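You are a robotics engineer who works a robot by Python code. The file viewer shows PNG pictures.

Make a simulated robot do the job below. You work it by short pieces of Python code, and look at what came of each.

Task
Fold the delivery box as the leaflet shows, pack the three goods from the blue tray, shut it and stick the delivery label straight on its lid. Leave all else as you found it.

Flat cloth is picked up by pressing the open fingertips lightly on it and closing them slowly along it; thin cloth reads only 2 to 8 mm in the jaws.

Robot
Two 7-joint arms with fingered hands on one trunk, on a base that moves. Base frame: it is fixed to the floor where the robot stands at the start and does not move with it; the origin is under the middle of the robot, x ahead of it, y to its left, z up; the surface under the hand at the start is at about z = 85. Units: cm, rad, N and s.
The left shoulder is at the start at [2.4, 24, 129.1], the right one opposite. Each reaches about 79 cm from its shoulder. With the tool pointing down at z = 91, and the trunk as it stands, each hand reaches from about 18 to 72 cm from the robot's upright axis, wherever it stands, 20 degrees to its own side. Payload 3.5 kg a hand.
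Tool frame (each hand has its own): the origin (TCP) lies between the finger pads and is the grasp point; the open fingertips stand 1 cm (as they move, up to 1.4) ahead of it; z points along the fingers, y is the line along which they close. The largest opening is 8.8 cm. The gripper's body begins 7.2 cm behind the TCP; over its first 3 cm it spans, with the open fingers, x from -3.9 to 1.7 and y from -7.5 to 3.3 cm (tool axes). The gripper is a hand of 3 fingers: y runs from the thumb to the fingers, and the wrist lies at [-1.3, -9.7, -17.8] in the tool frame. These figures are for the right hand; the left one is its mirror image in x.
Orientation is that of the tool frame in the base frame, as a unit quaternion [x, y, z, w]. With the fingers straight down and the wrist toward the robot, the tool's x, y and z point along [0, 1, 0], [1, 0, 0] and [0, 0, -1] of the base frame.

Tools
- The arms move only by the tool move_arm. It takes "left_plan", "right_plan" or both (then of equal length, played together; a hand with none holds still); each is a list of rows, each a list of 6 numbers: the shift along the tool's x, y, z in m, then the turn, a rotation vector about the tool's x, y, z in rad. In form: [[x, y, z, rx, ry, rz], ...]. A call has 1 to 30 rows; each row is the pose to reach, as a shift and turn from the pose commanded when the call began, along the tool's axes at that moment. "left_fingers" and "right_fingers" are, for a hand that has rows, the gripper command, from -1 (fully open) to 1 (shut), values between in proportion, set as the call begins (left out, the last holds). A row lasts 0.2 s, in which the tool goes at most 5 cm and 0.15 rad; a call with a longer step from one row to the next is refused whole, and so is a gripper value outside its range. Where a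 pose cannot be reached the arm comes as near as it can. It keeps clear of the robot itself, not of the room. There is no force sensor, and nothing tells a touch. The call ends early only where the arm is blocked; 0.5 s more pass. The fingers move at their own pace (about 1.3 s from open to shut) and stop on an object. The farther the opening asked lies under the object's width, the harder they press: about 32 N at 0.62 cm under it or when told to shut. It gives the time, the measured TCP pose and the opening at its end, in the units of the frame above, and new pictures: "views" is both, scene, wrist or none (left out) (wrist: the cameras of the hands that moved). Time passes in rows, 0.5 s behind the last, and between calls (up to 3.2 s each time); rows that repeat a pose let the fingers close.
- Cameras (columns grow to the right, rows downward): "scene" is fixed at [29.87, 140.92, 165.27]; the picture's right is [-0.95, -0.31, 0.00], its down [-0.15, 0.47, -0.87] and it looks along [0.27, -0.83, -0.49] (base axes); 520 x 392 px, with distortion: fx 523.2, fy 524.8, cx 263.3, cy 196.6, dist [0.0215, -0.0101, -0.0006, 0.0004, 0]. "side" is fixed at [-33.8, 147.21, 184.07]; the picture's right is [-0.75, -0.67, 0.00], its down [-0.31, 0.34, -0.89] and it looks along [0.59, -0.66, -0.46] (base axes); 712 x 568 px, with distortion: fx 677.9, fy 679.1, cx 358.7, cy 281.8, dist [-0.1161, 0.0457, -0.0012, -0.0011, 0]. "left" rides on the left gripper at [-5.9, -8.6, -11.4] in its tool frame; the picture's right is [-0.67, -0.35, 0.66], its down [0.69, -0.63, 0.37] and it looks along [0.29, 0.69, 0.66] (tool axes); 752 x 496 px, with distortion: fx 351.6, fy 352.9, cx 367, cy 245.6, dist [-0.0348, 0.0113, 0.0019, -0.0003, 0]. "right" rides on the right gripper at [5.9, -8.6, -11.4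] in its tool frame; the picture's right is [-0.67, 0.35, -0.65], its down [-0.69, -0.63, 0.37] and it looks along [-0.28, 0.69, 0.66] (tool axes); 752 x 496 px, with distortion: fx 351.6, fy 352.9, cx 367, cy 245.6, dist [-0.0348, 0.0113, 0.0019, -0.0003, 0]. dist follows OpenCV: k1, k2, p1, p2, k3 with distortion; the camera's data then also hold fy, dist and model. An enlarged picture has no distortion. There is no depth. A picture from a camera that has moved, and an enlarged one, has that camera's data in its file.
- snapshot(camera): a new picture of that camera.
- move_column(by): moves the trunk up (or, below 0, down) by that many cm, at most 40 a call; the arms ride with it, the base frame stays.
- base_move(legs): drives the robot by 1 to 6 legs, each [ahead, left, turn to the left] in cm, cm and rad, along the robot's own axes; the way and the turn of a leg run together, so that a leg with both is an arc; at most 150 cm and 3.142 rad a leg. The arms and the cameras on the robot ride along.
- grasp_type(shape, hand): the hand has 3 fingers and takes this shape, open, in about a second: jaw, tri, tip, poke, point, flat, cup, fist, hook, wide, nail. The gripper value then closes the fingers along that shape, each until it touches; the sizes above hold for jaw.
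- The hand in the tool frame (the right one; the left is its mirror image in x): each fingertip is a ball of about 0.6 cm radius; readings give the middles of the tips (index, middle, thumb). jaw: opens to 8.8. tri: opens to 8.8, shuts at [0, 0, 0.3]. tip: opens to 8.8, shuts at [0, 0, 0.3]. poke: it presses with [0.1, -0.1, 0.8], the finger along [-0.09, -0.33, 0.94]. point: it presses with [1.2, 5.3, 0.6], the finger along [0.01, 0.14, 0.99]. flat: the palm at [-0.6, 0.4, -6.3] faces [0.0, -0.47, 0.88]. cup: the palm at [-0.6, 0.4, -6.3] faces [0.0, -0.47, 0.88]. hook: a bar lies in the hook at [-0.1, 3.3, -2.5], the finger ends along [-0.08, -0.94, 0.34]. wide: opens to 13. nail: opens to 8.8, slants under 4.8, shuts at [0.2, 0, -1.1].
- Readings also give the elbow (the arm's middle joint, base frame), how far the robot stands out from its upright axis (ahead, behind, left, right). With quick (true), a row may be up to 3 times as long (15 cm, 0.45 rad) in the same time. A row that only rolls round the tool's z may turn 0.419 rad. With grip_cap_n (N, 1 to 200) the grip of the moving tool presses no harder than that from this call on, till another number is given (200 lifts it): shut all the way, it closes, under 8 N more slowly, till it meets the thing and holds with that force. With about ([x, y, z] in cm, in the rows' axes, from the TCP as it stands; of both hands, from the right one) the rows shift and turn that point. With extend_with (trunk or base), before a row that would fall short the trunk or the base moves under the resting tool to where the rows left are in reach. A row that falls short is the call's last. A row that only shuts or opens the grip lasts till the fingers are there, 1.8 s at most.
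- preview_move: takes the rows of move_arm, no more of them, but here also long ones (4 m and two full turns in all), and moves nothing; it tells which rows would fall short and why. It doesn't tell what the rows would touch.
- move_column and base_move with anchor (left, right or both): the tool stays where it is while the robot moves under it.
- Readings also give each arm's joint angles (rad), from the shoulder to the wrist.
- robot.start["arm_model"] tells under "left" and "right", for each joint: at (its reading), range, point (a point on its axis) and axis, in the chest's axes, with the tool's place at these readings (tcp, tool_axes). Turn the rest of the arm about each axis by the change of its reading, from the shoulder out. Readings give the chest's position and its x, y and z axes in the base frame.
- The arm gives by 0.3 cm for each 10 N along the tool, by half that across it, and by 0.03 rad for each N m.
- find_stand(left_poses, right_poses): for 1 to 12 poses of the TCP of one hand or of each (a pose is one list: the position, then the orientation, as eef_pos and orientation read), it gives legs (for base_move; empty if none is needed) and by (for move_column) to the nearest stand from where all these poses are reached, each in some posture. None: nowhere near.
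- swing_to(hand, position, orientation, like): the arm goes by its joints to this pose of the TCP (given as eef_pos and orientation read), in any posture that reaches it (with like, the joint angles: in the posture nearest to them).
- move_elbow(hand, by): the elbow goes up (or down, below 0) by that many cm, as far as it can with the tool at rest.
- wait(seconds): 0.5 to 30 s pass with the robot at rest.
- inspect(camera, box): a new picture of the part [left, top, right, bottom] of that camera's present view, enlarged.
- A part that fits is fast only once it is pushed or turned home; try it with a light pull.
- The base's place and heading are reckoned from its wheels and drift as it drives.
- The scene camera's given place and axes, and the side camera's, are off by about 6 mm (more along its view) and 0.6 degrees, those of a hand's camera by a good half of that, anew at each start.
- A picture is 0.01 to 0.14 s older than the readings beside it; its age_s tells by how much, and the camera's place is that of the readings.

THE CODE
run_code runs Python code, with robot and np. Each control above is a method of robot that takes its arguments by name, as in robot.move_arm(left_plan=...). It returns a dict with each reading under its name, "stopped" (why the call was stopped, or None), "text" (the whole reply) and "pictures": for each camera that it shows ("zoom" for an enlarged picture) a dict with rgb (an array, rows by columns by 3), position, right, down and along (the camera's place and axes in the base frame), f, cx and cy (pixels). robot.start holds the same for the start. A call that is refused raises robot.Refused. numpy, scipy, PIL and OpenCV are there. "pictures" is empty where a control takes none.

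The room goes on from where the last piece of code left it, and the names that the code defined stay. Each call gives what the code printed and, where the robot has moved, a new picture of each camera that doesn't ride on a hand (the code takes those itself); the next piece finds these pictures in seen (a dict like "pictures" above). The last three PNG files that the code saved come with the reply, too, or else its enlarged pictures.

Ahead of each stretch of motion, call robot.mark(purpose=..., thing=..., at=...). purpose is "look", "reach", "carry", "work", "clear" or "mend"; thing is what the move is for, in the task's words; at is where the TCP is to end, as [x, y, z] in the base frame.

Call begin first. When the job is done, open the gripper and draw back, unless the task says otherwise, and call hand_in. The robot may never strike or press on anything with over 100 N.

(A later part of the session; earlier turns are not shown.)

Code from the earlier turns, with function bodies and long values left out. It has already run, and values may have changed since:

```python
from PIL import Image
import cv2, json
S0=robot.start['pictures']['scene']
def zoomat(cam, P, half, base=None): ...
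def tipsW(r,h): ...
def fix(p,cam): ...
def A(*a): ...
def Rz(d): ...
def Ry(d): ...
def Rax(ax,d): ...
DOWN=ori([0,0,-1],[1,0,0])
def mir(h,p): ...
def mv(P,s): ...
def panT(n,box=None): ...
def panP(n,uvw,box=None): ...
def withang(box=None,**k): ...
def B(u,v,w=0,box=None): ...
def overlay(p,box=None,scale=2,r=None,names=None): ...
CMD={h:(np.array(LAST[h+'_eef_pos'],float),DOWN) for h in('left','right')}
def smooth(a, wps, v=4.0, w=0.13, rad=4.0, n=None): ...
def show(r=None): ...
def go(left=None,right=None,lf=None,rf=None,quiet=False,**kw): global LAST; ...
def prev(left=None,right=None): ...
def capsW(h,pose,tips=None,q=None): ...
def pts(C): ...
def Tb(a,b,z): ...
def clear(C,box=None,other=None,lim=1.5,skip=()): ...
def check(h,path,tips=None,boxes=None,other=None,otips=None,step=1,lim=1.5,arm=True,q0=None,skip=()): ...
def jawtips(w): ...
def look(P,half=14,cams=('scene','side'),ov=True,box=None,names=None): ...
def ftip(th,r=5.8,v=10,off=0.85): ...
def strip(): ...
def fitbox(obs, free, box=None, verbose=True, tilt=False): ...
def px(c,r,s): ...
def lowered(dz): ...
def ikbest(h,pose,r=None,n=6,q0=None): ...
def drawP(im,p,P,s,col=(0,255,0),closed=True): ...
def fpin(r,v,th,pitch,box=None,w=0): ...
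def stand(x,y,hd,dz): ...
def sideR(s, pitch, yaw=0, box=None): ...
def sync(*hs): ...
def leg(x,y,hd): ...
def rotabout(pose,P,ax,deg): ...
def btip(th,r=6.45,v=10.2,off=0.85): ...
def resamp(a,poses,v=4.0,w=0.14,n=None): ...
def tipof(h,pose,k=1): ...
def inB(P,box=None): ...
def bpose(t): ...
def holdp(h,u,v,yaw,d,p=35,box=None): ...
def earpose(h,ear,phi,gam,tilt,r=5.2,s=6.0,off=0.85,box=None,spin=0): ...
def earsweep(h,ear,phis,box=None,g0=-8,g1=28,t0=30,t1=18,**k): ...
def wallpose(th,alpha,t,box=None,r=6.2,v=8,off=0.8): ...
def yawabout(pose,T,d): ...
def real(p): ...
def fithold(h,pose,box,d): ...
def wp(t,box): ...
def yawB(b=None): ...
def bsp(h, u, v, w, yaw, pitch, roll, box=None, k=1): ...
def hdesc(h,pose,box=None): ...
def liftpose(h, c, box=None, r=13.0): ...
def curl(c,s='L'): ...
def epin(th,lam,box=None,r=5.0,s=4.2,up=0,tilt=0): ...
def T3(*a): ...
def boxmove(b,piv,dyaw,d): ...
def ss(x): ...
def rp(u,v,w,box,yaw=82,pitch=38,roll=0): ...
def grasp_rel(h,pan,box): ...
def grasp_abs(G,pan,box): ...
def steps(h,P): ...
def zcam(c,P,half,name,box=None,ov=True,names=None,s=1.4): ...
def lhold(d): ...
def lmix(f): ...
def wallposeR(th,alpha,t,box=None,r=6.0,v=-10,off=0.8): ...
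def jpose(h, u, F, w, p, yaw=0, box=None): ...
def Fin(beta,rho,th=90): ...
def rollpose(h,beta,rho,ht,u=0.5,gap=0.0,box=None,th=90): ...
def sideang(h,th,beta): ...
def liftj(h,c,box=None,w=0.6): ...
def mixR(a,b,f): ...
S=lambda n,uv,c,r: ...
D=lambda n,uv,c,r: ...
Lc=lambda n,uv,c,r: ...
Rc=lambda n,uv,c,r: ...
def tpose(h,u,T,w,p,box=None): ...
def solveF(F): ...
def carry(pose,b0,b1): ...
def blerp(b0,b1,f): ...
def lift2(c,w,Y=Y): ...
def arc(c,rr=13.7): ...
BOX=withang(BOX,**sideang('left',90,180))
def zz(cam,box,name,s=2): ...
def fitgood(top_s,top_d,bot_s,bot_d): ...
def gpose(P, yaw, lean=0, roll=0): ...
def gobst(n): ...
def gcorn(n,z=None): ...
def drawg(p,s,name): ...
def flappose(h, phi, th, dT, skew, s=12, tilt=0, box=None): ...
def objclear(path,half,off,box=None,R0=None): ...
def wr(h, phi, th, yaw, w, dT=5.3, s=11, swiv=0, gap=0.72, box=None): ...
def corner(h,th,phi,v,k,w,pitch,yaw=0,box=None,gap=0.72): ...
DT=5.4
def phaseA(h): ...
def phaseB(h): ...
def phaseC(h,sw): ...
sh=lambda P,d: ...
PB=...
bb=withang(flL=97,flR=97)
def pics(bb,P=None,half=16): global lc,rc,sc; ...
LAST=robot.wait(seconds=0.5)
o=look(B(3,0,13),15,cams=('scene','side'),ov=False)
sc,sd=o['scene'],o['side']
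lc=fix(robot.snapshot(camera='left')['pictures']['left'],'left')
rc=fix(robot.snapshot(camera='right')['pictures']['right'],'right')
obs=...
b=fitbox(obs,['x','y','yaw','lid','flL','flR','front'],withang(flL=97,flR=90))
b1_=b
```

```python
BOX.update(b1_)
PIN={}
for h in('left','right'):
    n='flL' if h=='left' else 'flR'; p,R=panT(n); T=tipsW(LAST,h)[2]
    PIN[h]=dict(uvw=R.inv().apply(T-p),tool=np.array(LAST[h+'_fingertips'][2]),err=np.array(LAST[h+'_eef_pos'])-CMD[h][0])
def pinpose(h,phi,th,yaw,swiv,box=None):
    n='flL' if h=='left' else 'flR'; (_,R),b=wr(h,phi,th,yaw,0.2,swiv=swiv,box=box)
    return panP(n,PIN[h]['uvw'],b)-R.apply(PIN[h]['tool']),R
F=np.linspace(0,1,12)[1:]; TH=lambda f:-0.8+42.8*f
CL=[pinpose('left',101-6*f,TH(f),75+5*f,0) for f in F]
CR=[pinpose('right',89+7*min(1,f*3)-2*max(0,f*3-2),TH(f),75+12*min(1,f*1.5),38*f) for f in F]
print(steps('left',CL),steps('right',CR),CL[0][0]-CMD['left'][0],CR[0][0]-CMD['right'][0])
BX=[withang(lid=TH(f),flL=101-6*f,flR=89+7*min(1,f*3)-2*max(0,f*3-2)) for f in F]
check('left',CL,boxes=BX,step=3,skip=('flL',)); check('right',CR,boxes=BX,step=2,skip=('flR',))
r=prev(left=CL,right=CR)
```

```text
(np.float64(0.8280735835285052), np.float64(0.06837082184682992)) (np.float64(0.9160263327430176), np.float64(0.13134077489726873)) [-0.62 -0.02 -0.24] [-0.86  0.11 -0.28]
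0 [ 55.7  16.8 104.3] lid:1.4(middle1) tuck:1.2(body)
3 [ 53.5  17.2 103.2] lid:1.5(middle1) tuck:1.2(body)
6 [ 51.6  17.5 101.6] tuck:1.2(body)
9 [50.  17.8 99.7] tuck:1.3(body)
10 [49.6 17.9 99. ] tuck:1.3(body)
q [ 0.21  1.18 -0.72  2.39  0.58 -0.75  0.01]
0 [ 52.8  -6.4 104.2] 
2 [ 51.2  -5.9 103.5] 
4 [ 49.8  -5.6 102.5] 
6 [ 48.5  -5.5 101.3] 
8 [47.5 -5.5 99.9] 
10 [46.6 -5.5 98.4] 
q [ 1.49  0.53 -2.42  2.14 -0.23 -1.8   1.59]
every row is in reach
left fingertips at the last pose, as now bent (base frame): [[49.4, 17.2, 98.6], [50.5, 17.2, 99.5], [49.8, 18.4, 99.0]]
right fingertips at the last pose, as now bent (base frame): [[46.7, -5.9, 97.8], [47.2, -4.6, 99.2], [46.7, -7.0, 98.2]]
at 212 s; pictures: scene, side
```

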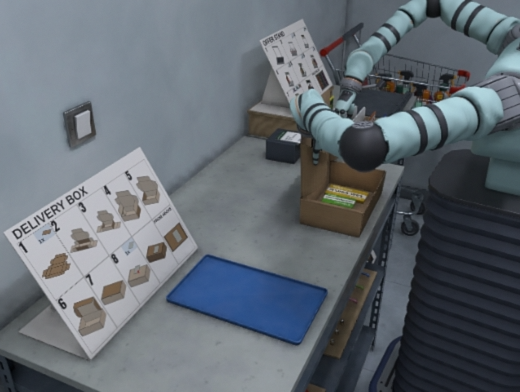

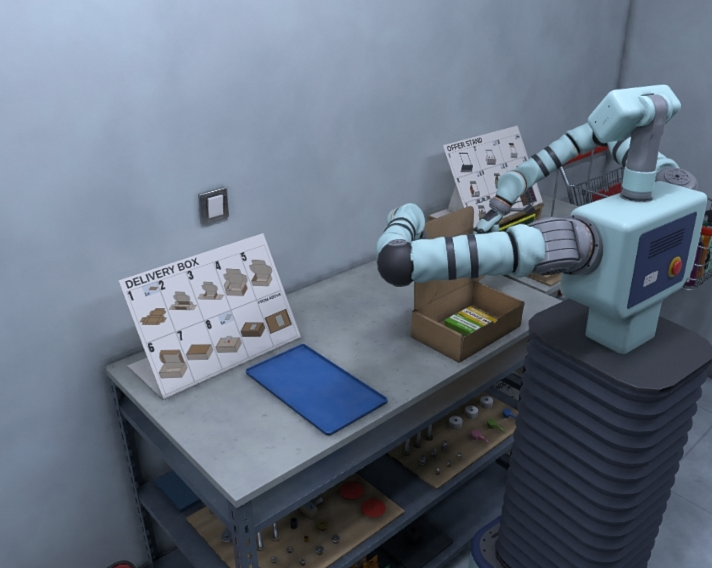

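```python
robot.mark(purpose='work',thing='delivery box: bring the lid down, side flaps inside the walls',at=list(CL[-1][0]))
go(left=CL,right=CR,grip_cap_n=12)
bb=BX[-1]
for h in('left','right'):
    n='flL' if h=='left' else 'flR'; p,R=panT(n,bb); print(h,[R.inv().apply(t-p).round(2) for t in tipsW(LAST,h)])
pics(bb,B(0,0,11),15)
```

```text
left [49.62 17.77 99.08] err [ 0.03 -0.08  0.08] rot [ 0.25  0.19 -0.15] w 0.58 elb [29.92, 55.65, 117.68] q [ 0.31  1.25 -0.82  2.4   0.51 -0.72  0.14] 
   tips [[-0.44, 0.36, 0.24], [0.9, 0.65, 0.2], [0.11, -0.47, 0.12]]
right [46.47 -5.6  98.56] err [-0.12 -0.12  0.11] rot [-0.31  0.45 -0.35] w 0.52 elb [34.49, -31.88, 124.51] q [ 1.4   0.64 -2.29  2.16 -0.34 -1.64  1.4 ] 
   tips [[0.3, -0.19, 0.21], [-0.92, 0.83, 0.1], [0.04, -1.25, 0.23]]
t 215.1 stopped None chest [7.73, 7.57, 127.93] base [9.58, 7.03, -0.204]
left [array([27.63, 17.1 ,  0.44]), array([27.66, 15.74,  0.61]), array([27.75, 16.62, -0.44])]
right [array([ 27.58, -17.73,   0.38]), array([ 28.44, -16.85,   1.4 ]), array([ 27.7 , -17.48,  -0.68])]
at 215 s; pictures: scene, side, z1.png, z2.png, z3.png
```

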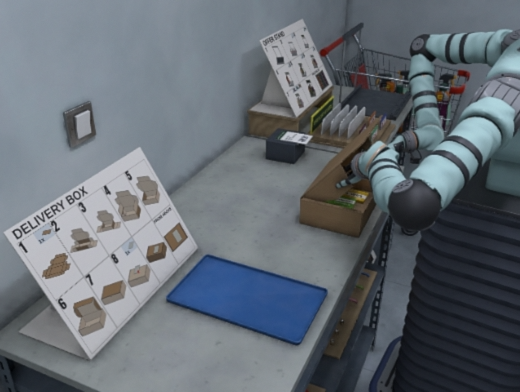

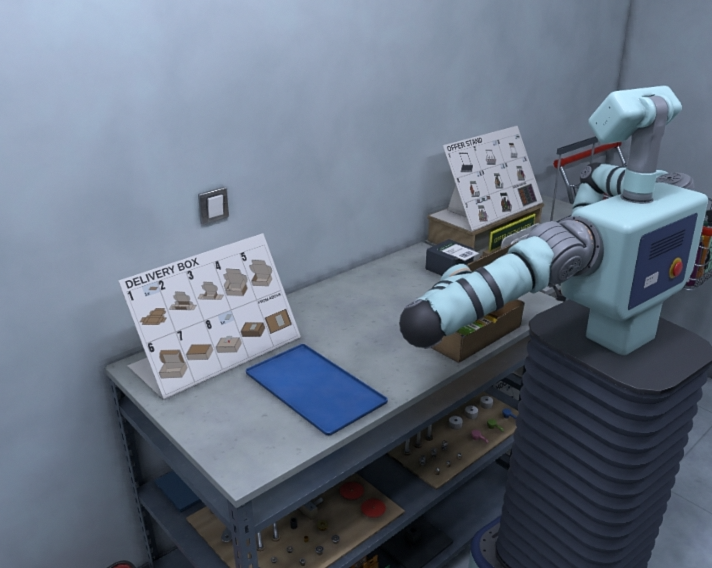

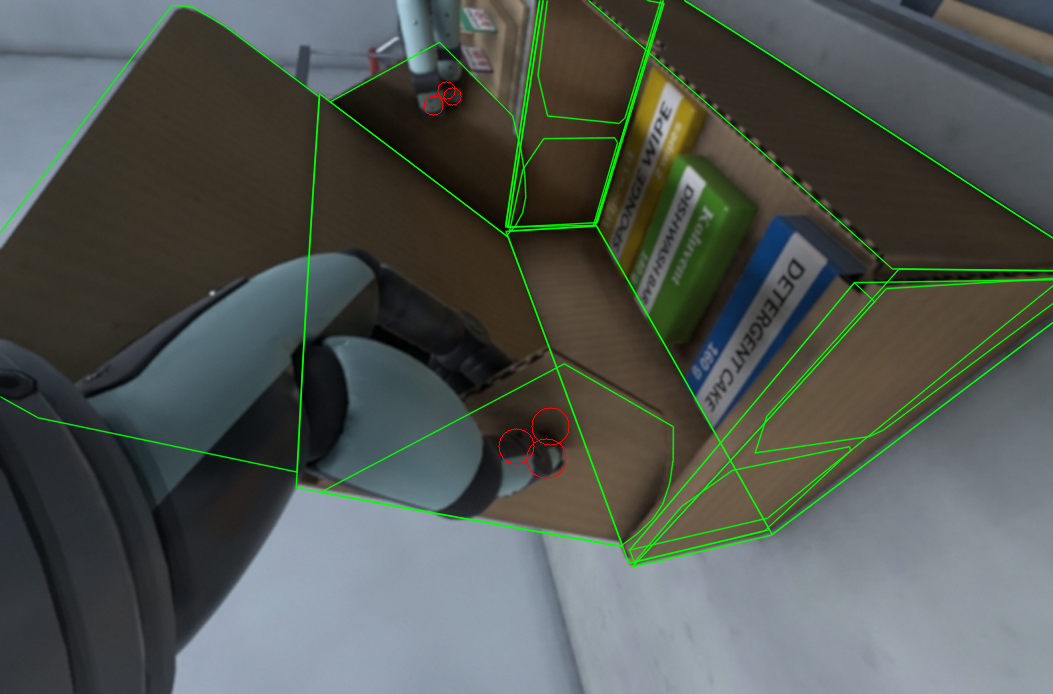

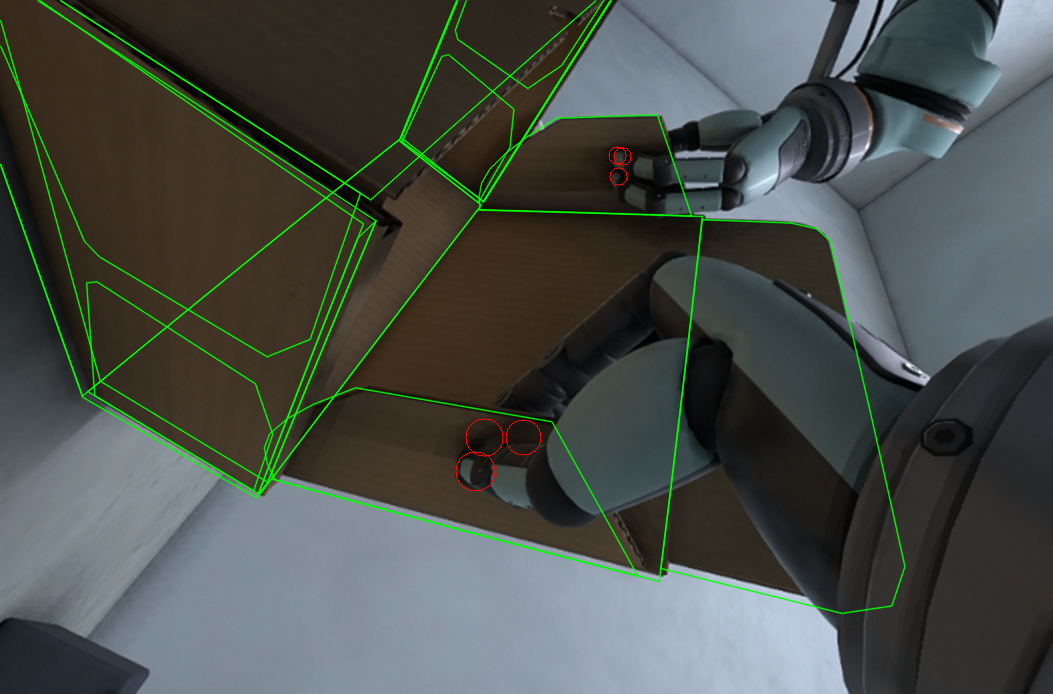

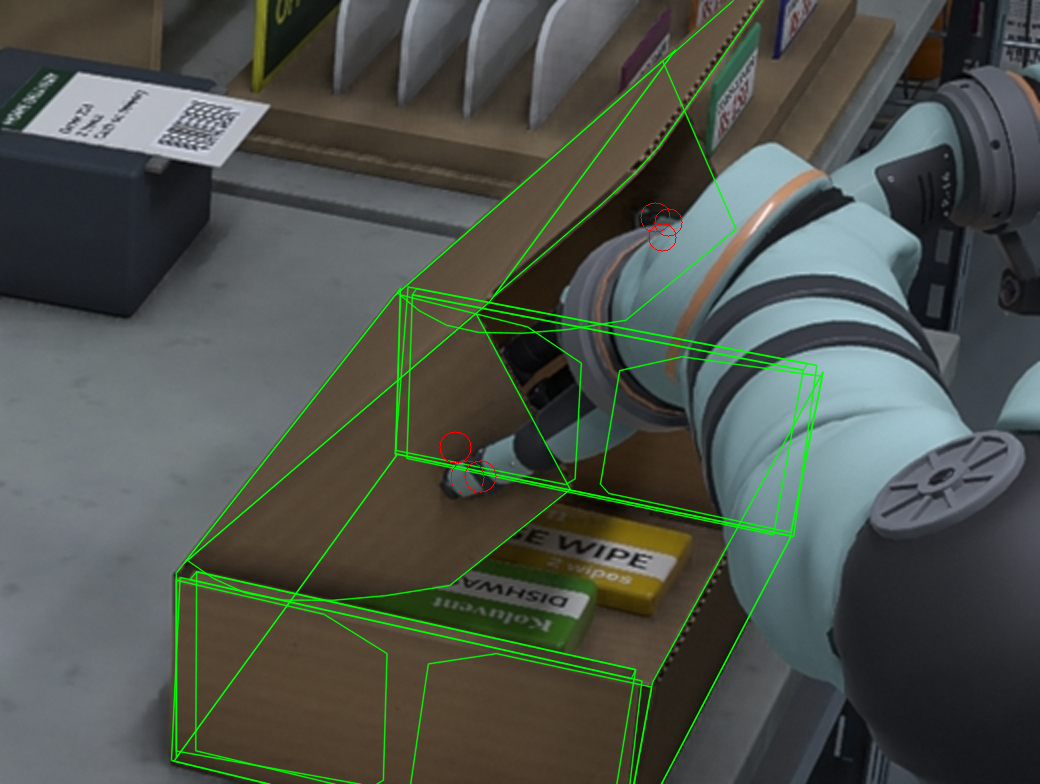

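```python
BOX.update(bb)
p=zcam('left',B(5,-12.6,8),6,'z1.png',ov=False); p=zcam('right',B(5,12.6,8),6,'z2.png',ov=False)
sc=fix(zoomat('scene',B(5,12.6,8),6,fix(S0,'scene')),'scene'); Image.fromarray(cv2.resize(sc['rgb'],None,fx=2,fy=2,interpolation=cv2.INTER_CUBIC)).save('z3.png')
```

```text
at 215 s; pictures: z1.png, z2.png, z3.png
```

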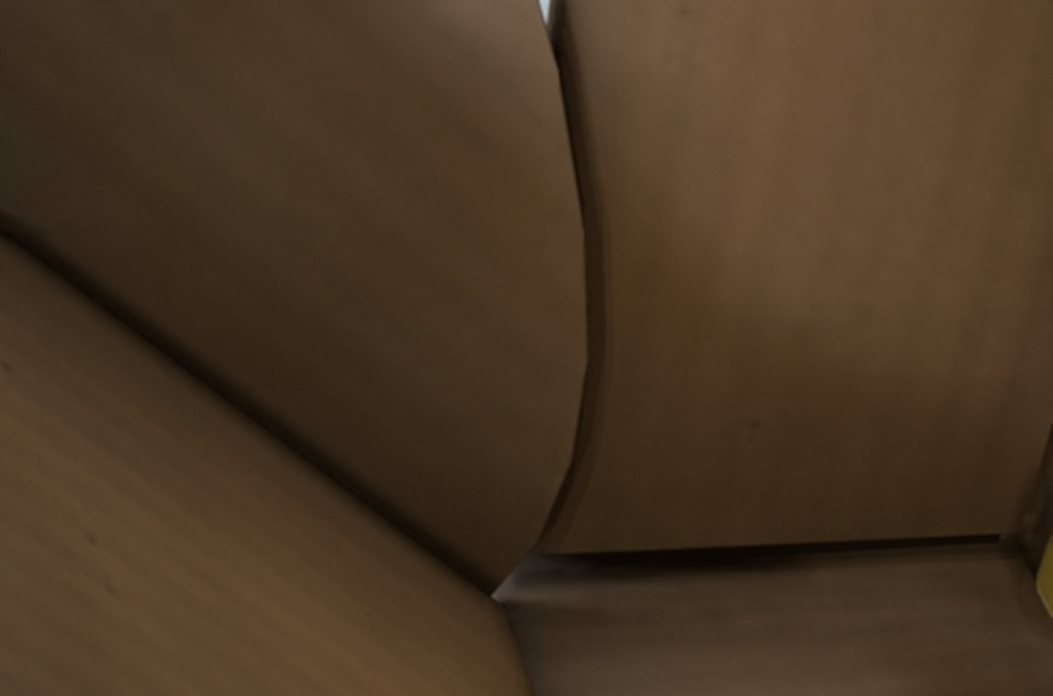

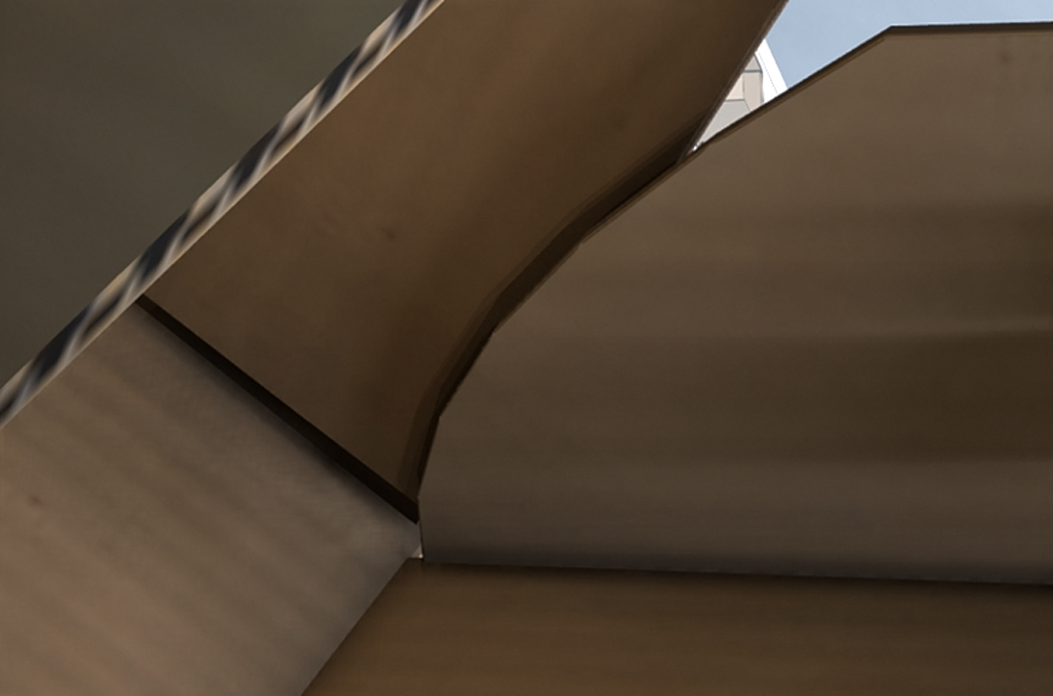

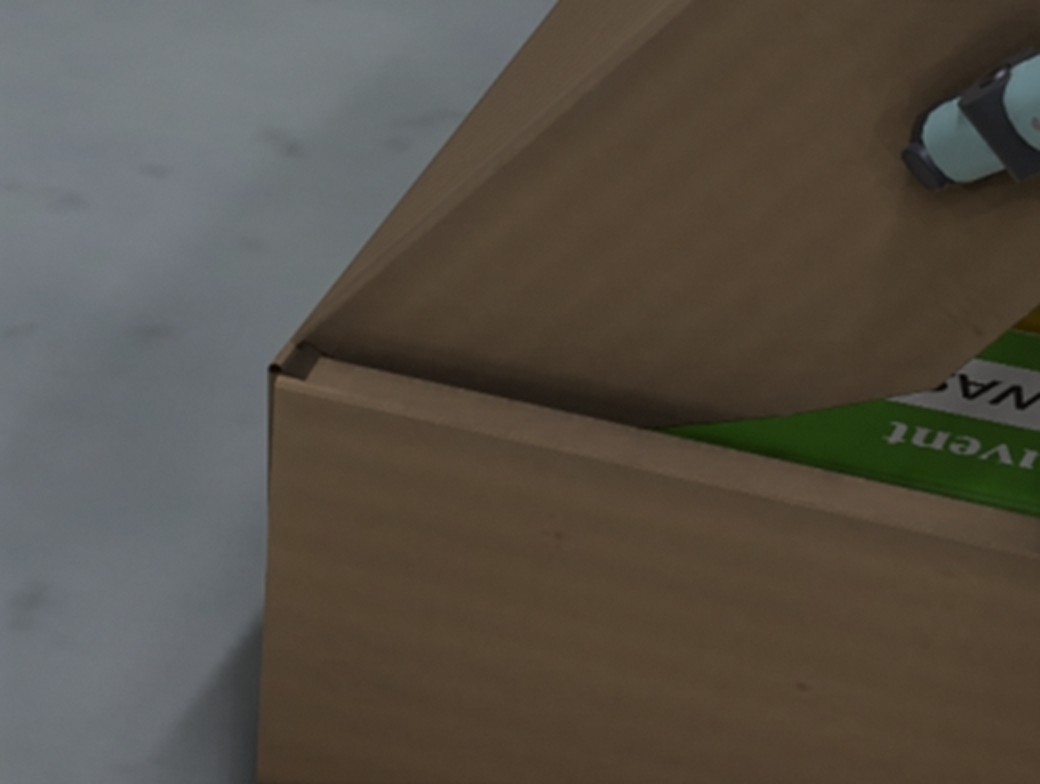

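```python
VT=-2.5; WT=6.0
p0=CMD['left']; _,RL=panT('lid'); es,eo=RL.apply([1,0,0]),RL.apply([0,0,-1]); ev=BOX['R'].apply([0,1,0])
t0,b0=corner('left',42,0,VT,5.5,WT,90,gap=1.6)
w1=(p0[0]+es*5.2+ev*0.3,p0[1]); w2=(p0[0]+es*6.5+ev*7.5+eo*1.0,mixR(p0[1],t0[1],0.12)); w3=(p0[0]+es*9.5+ev*7+eo*9,mixR(p0[1],t0[1],0.5)); w4=(t0[0]+eo*2.0+ev*6+A(0,0,1),mixR(p0[1],t0[1],0.88))
l1=(p0[0]+ev*0.3,p0[1])
pl=[l1,(p0[0]+es*1.5+ev*0.3,p0[1])]; pl+=smooth(pl[-1],[w1,w2,w3,w4,t0],v=4.0,w=0.14,rad=2.0)
pr=[pinpose('right',ph,42,87,38) for ph in(91.5,89)]
print(len(pl),steps('left',pl)); q=check('left',pl,jawtips(3.0),other=[pr[-1]],otips=mir('right',LAST['right_fingertips']))
for ph in(0,30,60,70,75,80,90,103):
    g,b=corner('left',42,ph,VT,5.3,WT,90); print(ph,g[0].round(1),'L',clear(capsW('left',g,jawtips(WT)),b,capsW('right',pr[-1])),'| R',clear(capsW('right',pr[-1]),b,skip=('flR',)))
fold=[corner('left',42,ph,VT,5.3,WT,90)[0] for ph in(0,35,70,103)]+[corner('left',th,106,VT,5.0,WT,88-(th-42))[0] for th in(55,66,73)]
r=prev(left=pl+fold)
```

```text
16 (np.float64(3.6782489252201183), np.float64(0.13690317783254188))
0 [49.6 18.2 99. ] tuck:1.3(body) flL:1.0(middle3)
1 [ 48.7  18.2 100.2] tuck:1.3(body) flL:1.0(middle3)
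2 [ 46.7  19.  102.7] IK0.8 tuck:1.3(body) flL:0.7(middle3)
3 [ 46.6  21.8 103.8] IK1.4 tuck:0.8(middle1) flL:1.5(middle3)
4 [ 47.   24.8 104.6] IK1.3 
5 [ 47.9  25.5 106.2] IK1.6 
6 [ 48.9  25.2 107.9] IK1.9 
7 [ 49.7  25.1 109.4] IK1.9 
8 [ 50.6  24.9 111. ] IK1.6 
9 [ 51.2  23.3 112.2] IK1.4 
10 [ 51.3  19.6 112.6] IK0.8 
11 [ 51.4  16.4 112.9] 
12 [ 51.4  13.2 113.3] 
13 [ 51.4   9.5 113.5] 
14 [ 50.4   6.1 112.6] 
15 [ 49.3   3.2 111.4] 
q [ 1.13  0.52 -0.92  2.17  1.87 -2.75  2.72]
0 [ 48.8   3.2 110.7] L tuck:-0.0(thumb2) | R 
30 [ 46.9   3.4 108.7] L tuck:0.0(thumb2) | R 
60 [ 46.3   3.5 106. ] L lid:0.6(index3) tuck:0.0(thumb2) | R 
70 [ 46.4   3.5 105.1] L lid:0.1(index3) tuck:0.0(thumb2) | R tuck:0.6(body)
75 [ 46.5   3.5 104.6] L lid:-0.1(index3) tuck:0.0(thumb2) | R tuck:0.2(body)
80 [ 46.7   3.5 104.2] L lid:-0.3(index3) tuck:0.0(thumb2) | R tuck:-0.1(middle1)
90 [ 47.1   3.4 103.4] L lid:-0.5(index3) tuck:-0.0(thumb2) | R tuck:-0.8(middle1)
103 [ 47.8   3.3 102.4] L lid:-0.5(index3) tuck:-0.0(thumb2) | R tuck:-0.7(middle1)
left hand would fall short: row 3, 4, 5, 6, 7, 8, 9, 10, 11, 12, 13, 14, 15, 16, 17, 18, 19, 20 (row 3: joint 4 at its end (1 is at the shoulder); short by 1.0 cm and 0.0 rad; another posture of the arm reaches the last pose; with extend_with the robot looks for a place from which the rows are in reach)
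left fingertips at the last pose, as now bent (base frame): [[45.2, 3.2, 95.9], [45.5, 4.5, 96.0], [44.4, 3.8, 95.5]]
at 215 s; pictures: scene, side
```

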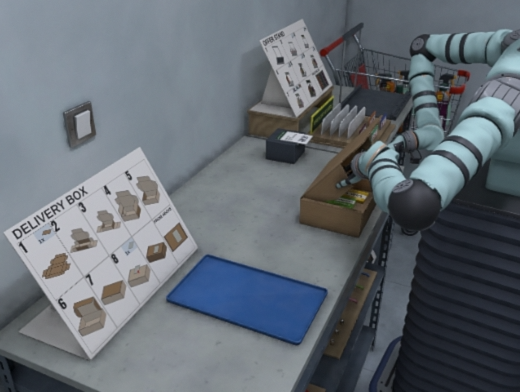

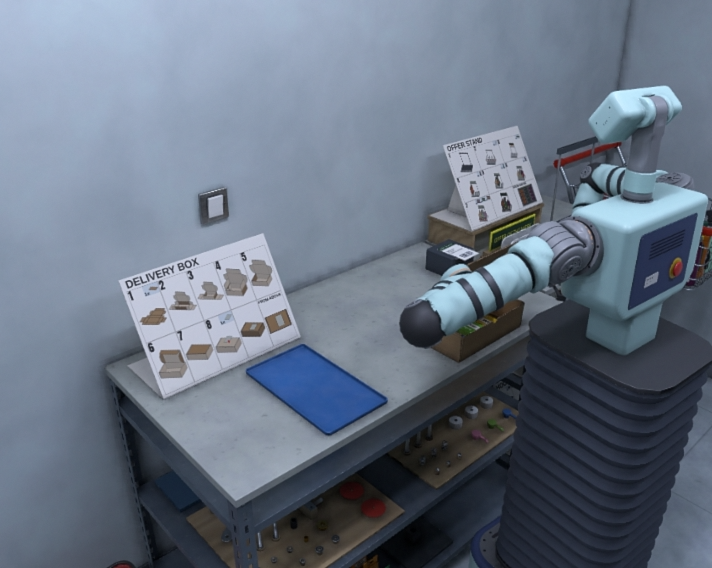

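```python
def corner(h,th,phi,v,k,w,pitch=None,yaw=0,box=None,gap=0.72,fgap=0.72,pmax=90):
    b=withang(box,lid=th,tuck=phi,flL=88,flR=88); T=panP('tuck',[33.2+k,v,-gap],b); pL,RL=panT('lid',b); tp=mir(h,jawtips(w))
    def mk(p):
        R=b['R']*Ry(p-90)*Rz(yaw)*DOWN; return T-R.apply(tp[2]),R
    if pitch is None:
        for pitch in np.arange(pmax,10,-0.25):
            g=mk(pitch)
            if min(-RL.inv().apply(g[0]+g[1].apply(t)-pL)[2] for t in tp[:2])>=fgap: break
    b['pitch']=pitch
    return mk(pitch),b
YT=-25; WT=6.6
t0,b0=corner('left',42,0,VT,5.3,WT,90,YT,gap=1.6)
tl=lambda a:Rax(eo,a)*p0[1]
print((tl(10).apply([0,0,-1])-p0[1].apply([0,0,-1]))@ev)
sg=1 if (tl(10).apply([0,0,-1])-p0[1].apply([0,0,-1]))@ev>0 else -1
w1=(p0[0]+es*5.2+ev*0.6,tl(sg*20)); w2=(p0[0]+es*6.3+ev*6.5+eo*1.0,mixR(tl(sg*24),t0[1],0.12)); w3=(p0[0]+es*7.5+ev*6+eo*9,mixR(tl(sg*24),t0[1],0.55)); w4=(t0[0]+eo*2.5+ev*6+A(0,0,0.5),mixR(tl(sg*24),t0[1],0.9))
pl=[l1,(p0[0]+es*1.2+ev*0.3,tl(sg*6))]; pl+=smooth(pl[-1],[w1,w2,w3,w4,t0],v=4.0,w=0.14,rad=2.0)
print(len(pl),steps('left',pl)); q=check('left',pl,jawtips(3.0),other=[pr[-1]],otips=mir('right',LAST['right_fingertips']))
fold=[]
for th,ph in[(42,0),(42,35),(42,70),(42,103),(55,106),(66,106),(73,104)]:
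    g,b=corner('left',th,ph,VT,5.2,WT,None,YT); fold.append(g); print(th,ph,b['pitch'],g[0].round(1),clear(capsW('left',g,jawtips(WT)),b,capsW('right',pr[-1]) if ph<80 else None))
r=prev(left=pl+fold)
```

```text
-0.17364817766693041
16 (np.float64(3.894495726688194), np.float64(0.1396263401595463))
0 [49.6 18.2 99. ] tuck:1.3(body) flL:1.0(middle3)
1 [48.9 18.2 99.9] tuck:1.3(body) flL:1.0(middle3)
2 [ 47.4  18.5 101.7] flL:0.9(middle3)
3 [ 46.6  19.5 103.1] tuck:1.4(middle1) flL:1.1(middle3)
4 [ 46.8  22.8 104. ] 
5 [ 47.7  24.5 105.2] 
6 [ 49.   24.3 106.7] 
7 [ 50.1  24.  108. ] 
8 [ 51.4  23.8 109.4] 
9 [ 52.3  22.5 110.6] 
10 [ 52.2  19.3 111.3] 
11 [ 52.1  15.4 111.9] 
12 [ 51.9  11.6 112.6] 
13 [ 51.7   7.8 113.1] 
14 [ 50.7   4.8 112.4] 
15 [ 49.2   1.5 111.2] 
q [ 1.27  0.71 -1.07  2.18  1.47 -1.91  1.9 ]
42 0 90.0 [ 48.6   1.6 110.6] tuck:-0.0(thumb2)
42 35 90.0 [ 46.6   1.8 108.2] tuck:-0.0(thumb2)
42 70 88.25 [ 46.2   1.8 105.2] lid:0.0(index3) tuck:-0.0(thumb2)
42 103 79.5 [ 47.5   1.7 103.1] lid:0.0(index3) tuck:-0.0(thumb2)
55 106 67.0 [ 45.8   1.9 100.2] lid:0.0(index3) tuck:-0.0(thumb2)
66 106 56.0 [44.7  2.  97.7] lid:0.0(index3) tuck:-0.0(thumb2)
73 104 48.5 [44.   2.1 96. ] front:0.3(thumb2) lid:0.0(index3) tuck:-0.0(thumb2)
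every row is in reach
left fingertips at the last pose, as now bent (base frame): [[44.3, 1.5, 96.0], [44.9, 2.6, 96.5], [43.8, 2.4, 95.6]]
at 215 s; pictures: scene, side
```

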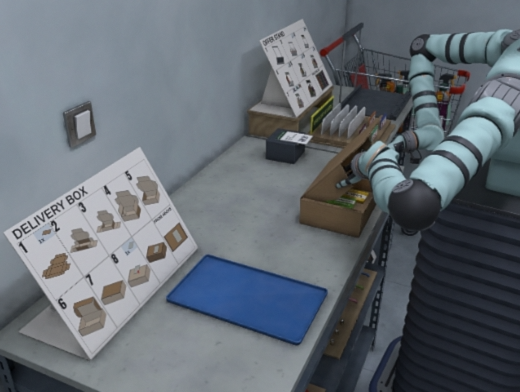

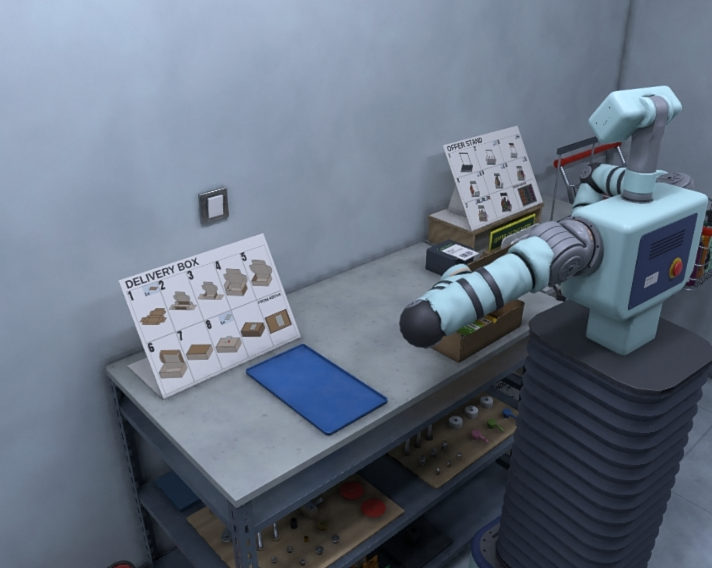

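```python
w1=(p0[0]+es*5.0+ev*1.5,tl(sg*20)); w2=(p0[0]+es*6.0+ev*8.2+eo*1.0,mixR(tl(sg*24),t0[1],0.12)); w3=(p0[0]+es*7.5+ev*7.5+eo*9,mixR(tl(sg*24),t0[1],0.55))
pl=[l1,(p0[0]+es*1.2+ev*0.5,tl(sg*6))]; pl+=smooth(pl[-1],[w1,w2,w3,w4,t0],v=4.2,w=0.14,rad=2.0)
print(len(pl),steps('left',pl)); q=check('left',pl,jawtips(WT),other=[pr[-1]],otips=mir('right',LAST['right_fingertips']),lim=1.2)
r=prev(left=pl,right=pr)
if 'every row' in r['text']:
    robot.mark(purpose='reach',thing="delivery box: the lid's tuck flap",at=list(t0[0]))
    go(left=pl,right=pr,lf=1-2*WT/8.8,grip_cap_n=30)
    bb=withang(flL=87,flR=89); pics(bb,B(0,0,14),15)
    p,R=panT('tuck',bb); print([R.inv().apply(t-p).round(2) for t in tipsW(LAST,'left')])
```

```text
16 (np.float64(4.120827770042254), np.float64(0.13962634015954642))
0 [49.6 18.2 99. ] 
1 [48.9 18.4 99.9] 
2 [ 47.6  19.1 101.6] 
3 [ 46.7  20.7 103. ] tuck:1.2(middle1)
4 [ 47.1  23.9 103.8] 
5 [ 47.9  26.2 104.8] 
6 [ 49.1  25.9 106.3] 
7 [ 50.3  25.6 107.9] 
8 [ 51.4  25.4 109.2] 
9 [ 52.4  24.4 110.5] 
10 [ 52.3  20.5 111.2] 
11 [ 52.2  16.4 111.9] 
12 [ 52.   12.4 112.5] 
13 [ 51.8   8.8 113.1] 
14 [ 50.8   5.1 112.5] 
15 [ 49.2   1.5 111.2] tuck:0.8(thumb2)
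q [ 1.26  0.71 -1.06  2.18  1.48 -1.92  1.9 ]
every row is in reach
left fingertips at the last pose, as now bent (base frame): [[49.5, 0.9, 111.0], [50.2, 1.9, 111.0], [48.9, 1.8, 111.1]]
right fingertips at the last pose, as now bent (base frame): [[46.8, -6.2, 98.0], [47.0, -5.3, 99.3], [46.7, -7.3, 98.3]]
left [ 49.19   1.73 110.85] err [-0.04  0.2  -0.39] rot [ 0.26  0.01 -0.05] w 6.48 elb [47.14, 35.24, 123.04] q [ 1.22  0.7  -1.02  2.2   1.48 -1.97  1.91] 
   tips [[-0.51, 3.88, 0.29], [0.97, 3.91, 0.3], [0.02, -4.03, 0.26]]
right [46.53 -6.05 98.45] err [-0.06 -0.13 -0.03] rot [-0.22  0.53 -0.28] w 0.07 elb [33.71, -32.94, 124.31] q [ 1.37  0.68 -2.27  2.17 -0.38 -1.61  1.37] 
   tips [[0.46, -0.14, 0.19], [-0.74, 0.18, -0.11], [0.04, -1.0, 0.22]]
t 218.9 stopped None chest [7.87, 7.5, 128.03] base [9.58, 7.03, -0.204]
[array([33.84, -6.06, -6.56]), array([33.42, -4.74, -7.06]), array([38.3 , -2.23, -1.24])]
at 219 s; pictures: scene, side, z1.png, z2.png, z3.png
```

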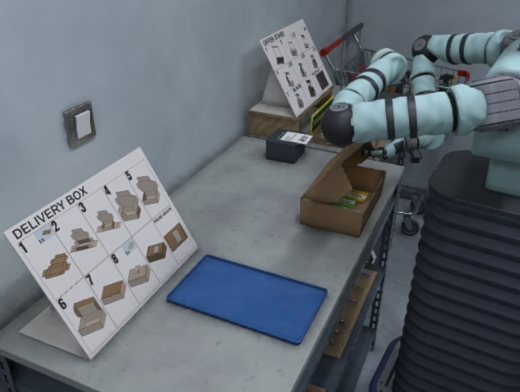

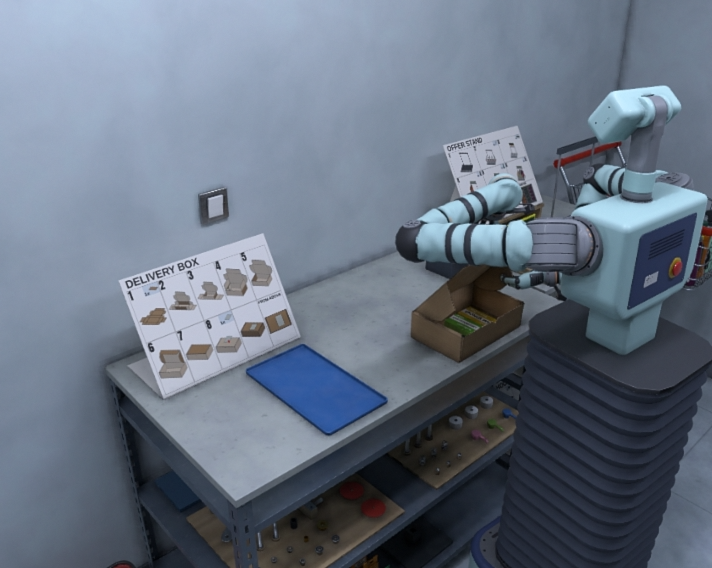

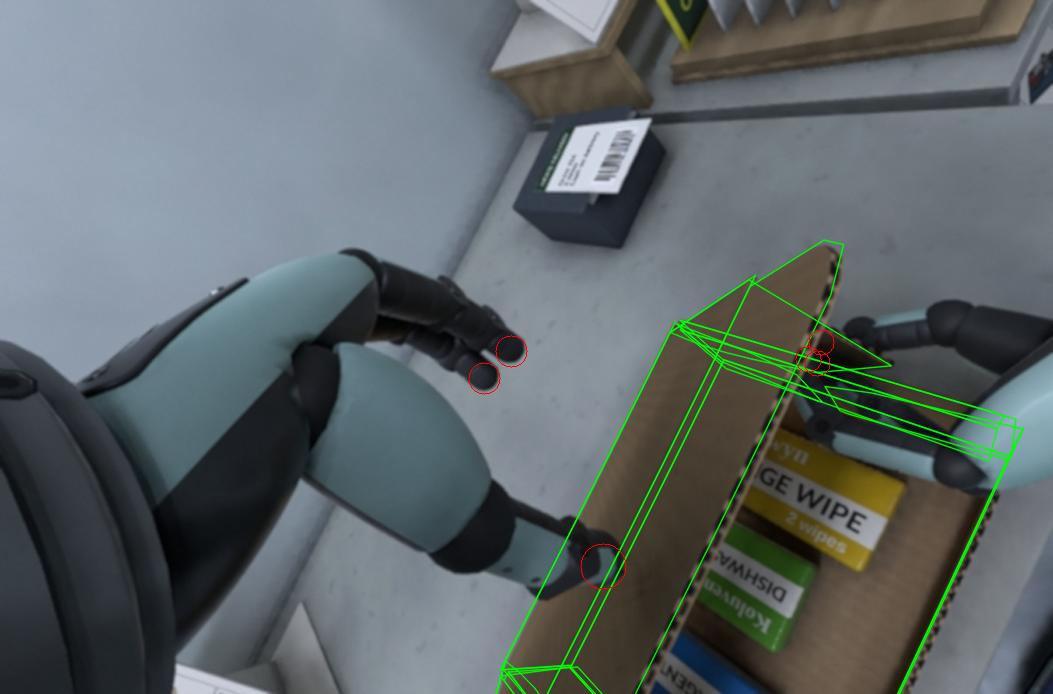

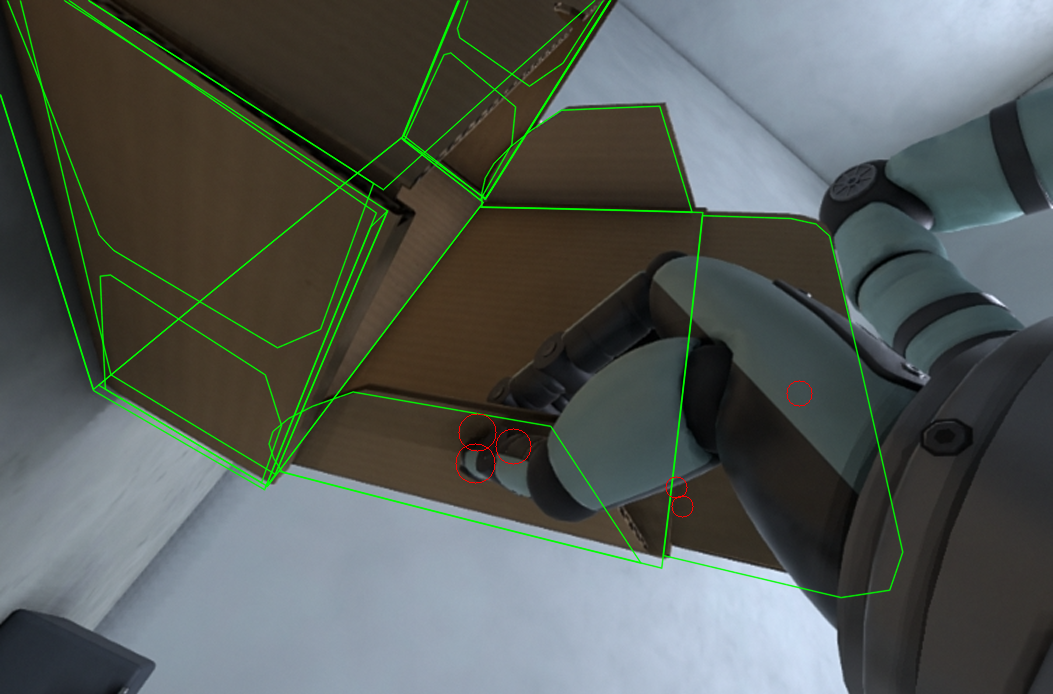

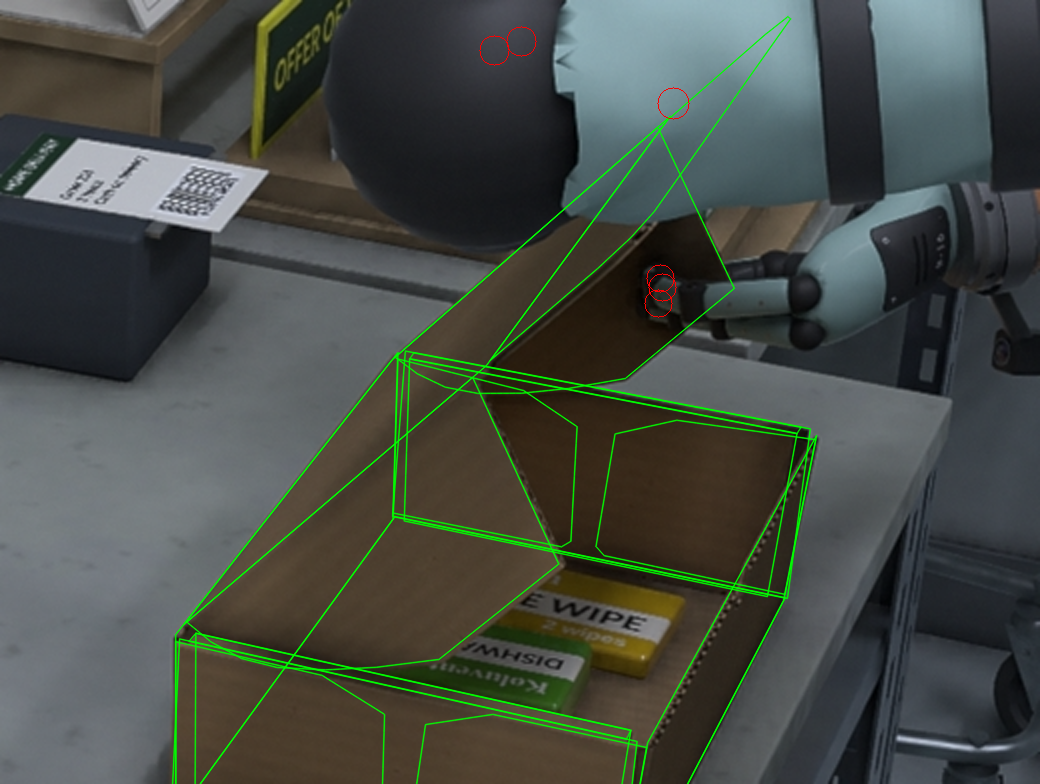

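```python
BOX.update(bb)
FT_=[corner('left',42,ph,VT,5.4,WT,None,YT,fgap=1.1)[0] for ph in np.linspace(4,70,6)]
print(steps('left',FT_))
robot.mark(purpose='work',thing="delivery box: fold the lid's tuck flap",at=list(FT_[-1][0]))
go(left=FT_)
bb=withang(tuck=70); pics(bb,B(0,0,14),15)
p,R=panT('tuck',bb); print([R.inv().apply(t-p).round(2) for t in tipsW(LAST,'left')])
```

```text
(np.float64(1.2658817677857326), np.float64(0.1788962483294188))
Traceback (most recent call last):
  File "code177", line 5, in <module>
    go(left=FT_)
    ~~^^^^^^^^^^
  File "code12", line 112, in go
    r=robot.move_arm(**a,**kw); LAST=r
Refused: row 6 steps farther than a row can; nothing moved
at 219 s; pictures: scene, side
```

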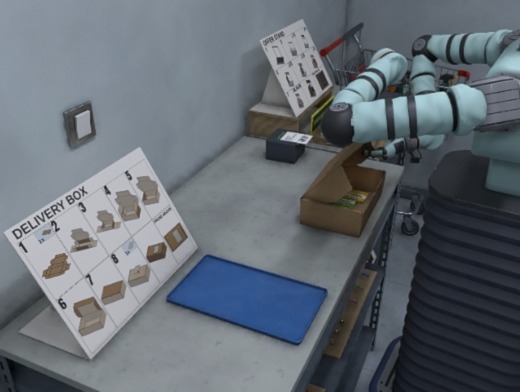

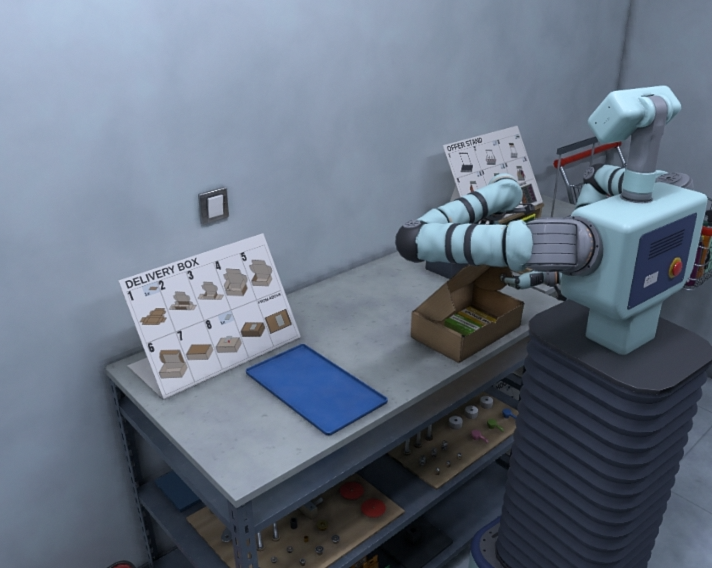

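```python
pe=corner('left',42,70,VT,5.4,WT,None,YT,fgap=1.0)[1]['pitch']; print(pe)
FT_=[corner('left',42,ph,VT,5.4,WT,90+(pe-90)*ph/70,YT)[0] for ph in np.linspace(4,70,6)]
print(steps('left',FT_))
robot.mark(purpose='work',thing="delivery box: fold the lid's tuck flap",at=list(FT_[-1][0]))
go(left=FT_)
bb=withang(tuck=70); pics(bb,B(0,0,14),15)
p,R=panT('tuck',bb); print([R.inv().apply(t-p).round(2) for t in tipsW(LAST,'left')])
```

```text
81.25
(np.float64(1.2511051188337183), np.float64(0.028797932657906544))
left [ 45.91   1.78 105.89] err [-0.07 -0.08  0.35] rot [ 0.66  0.78 -0.25] w 6.69 elb [46.31, 34.28, 118.83] q [ 1.12  0.64 -1.21  2.33  1.19 -2.07  2.08] 
   tips [[-0.51, 3.88, 0.29], [0.97, 3.91, 0.3], [0.19, -4.29, 0.17]]
right [46.54 -6.21 98.35] err [-0.05 -0.29 -0.13] rot [-0.23  0.28 -0.29] w 0.0 elb [33.95, -32.88, 124.09] q [ 1.37  0.67 -2.27  2.16 -0.39 -1.61  1.37] 
   tips [[0.49, -0.19, 0.17], [-0.79, 0.25, -0.12], [0.04, -1.0, 0.22]]
t 220.6 stopped None chest [7.88, 7.46, 128.04] base [9.58, 7.03, -0.204]
[array([31.84, -6.36,  0.31]), array([31.19, -5.04,  0.45]), array([38.75, -2.24, -1.26])]
at 221 s; pictures: scene, side, z1.png, z2.png, z3.png
```

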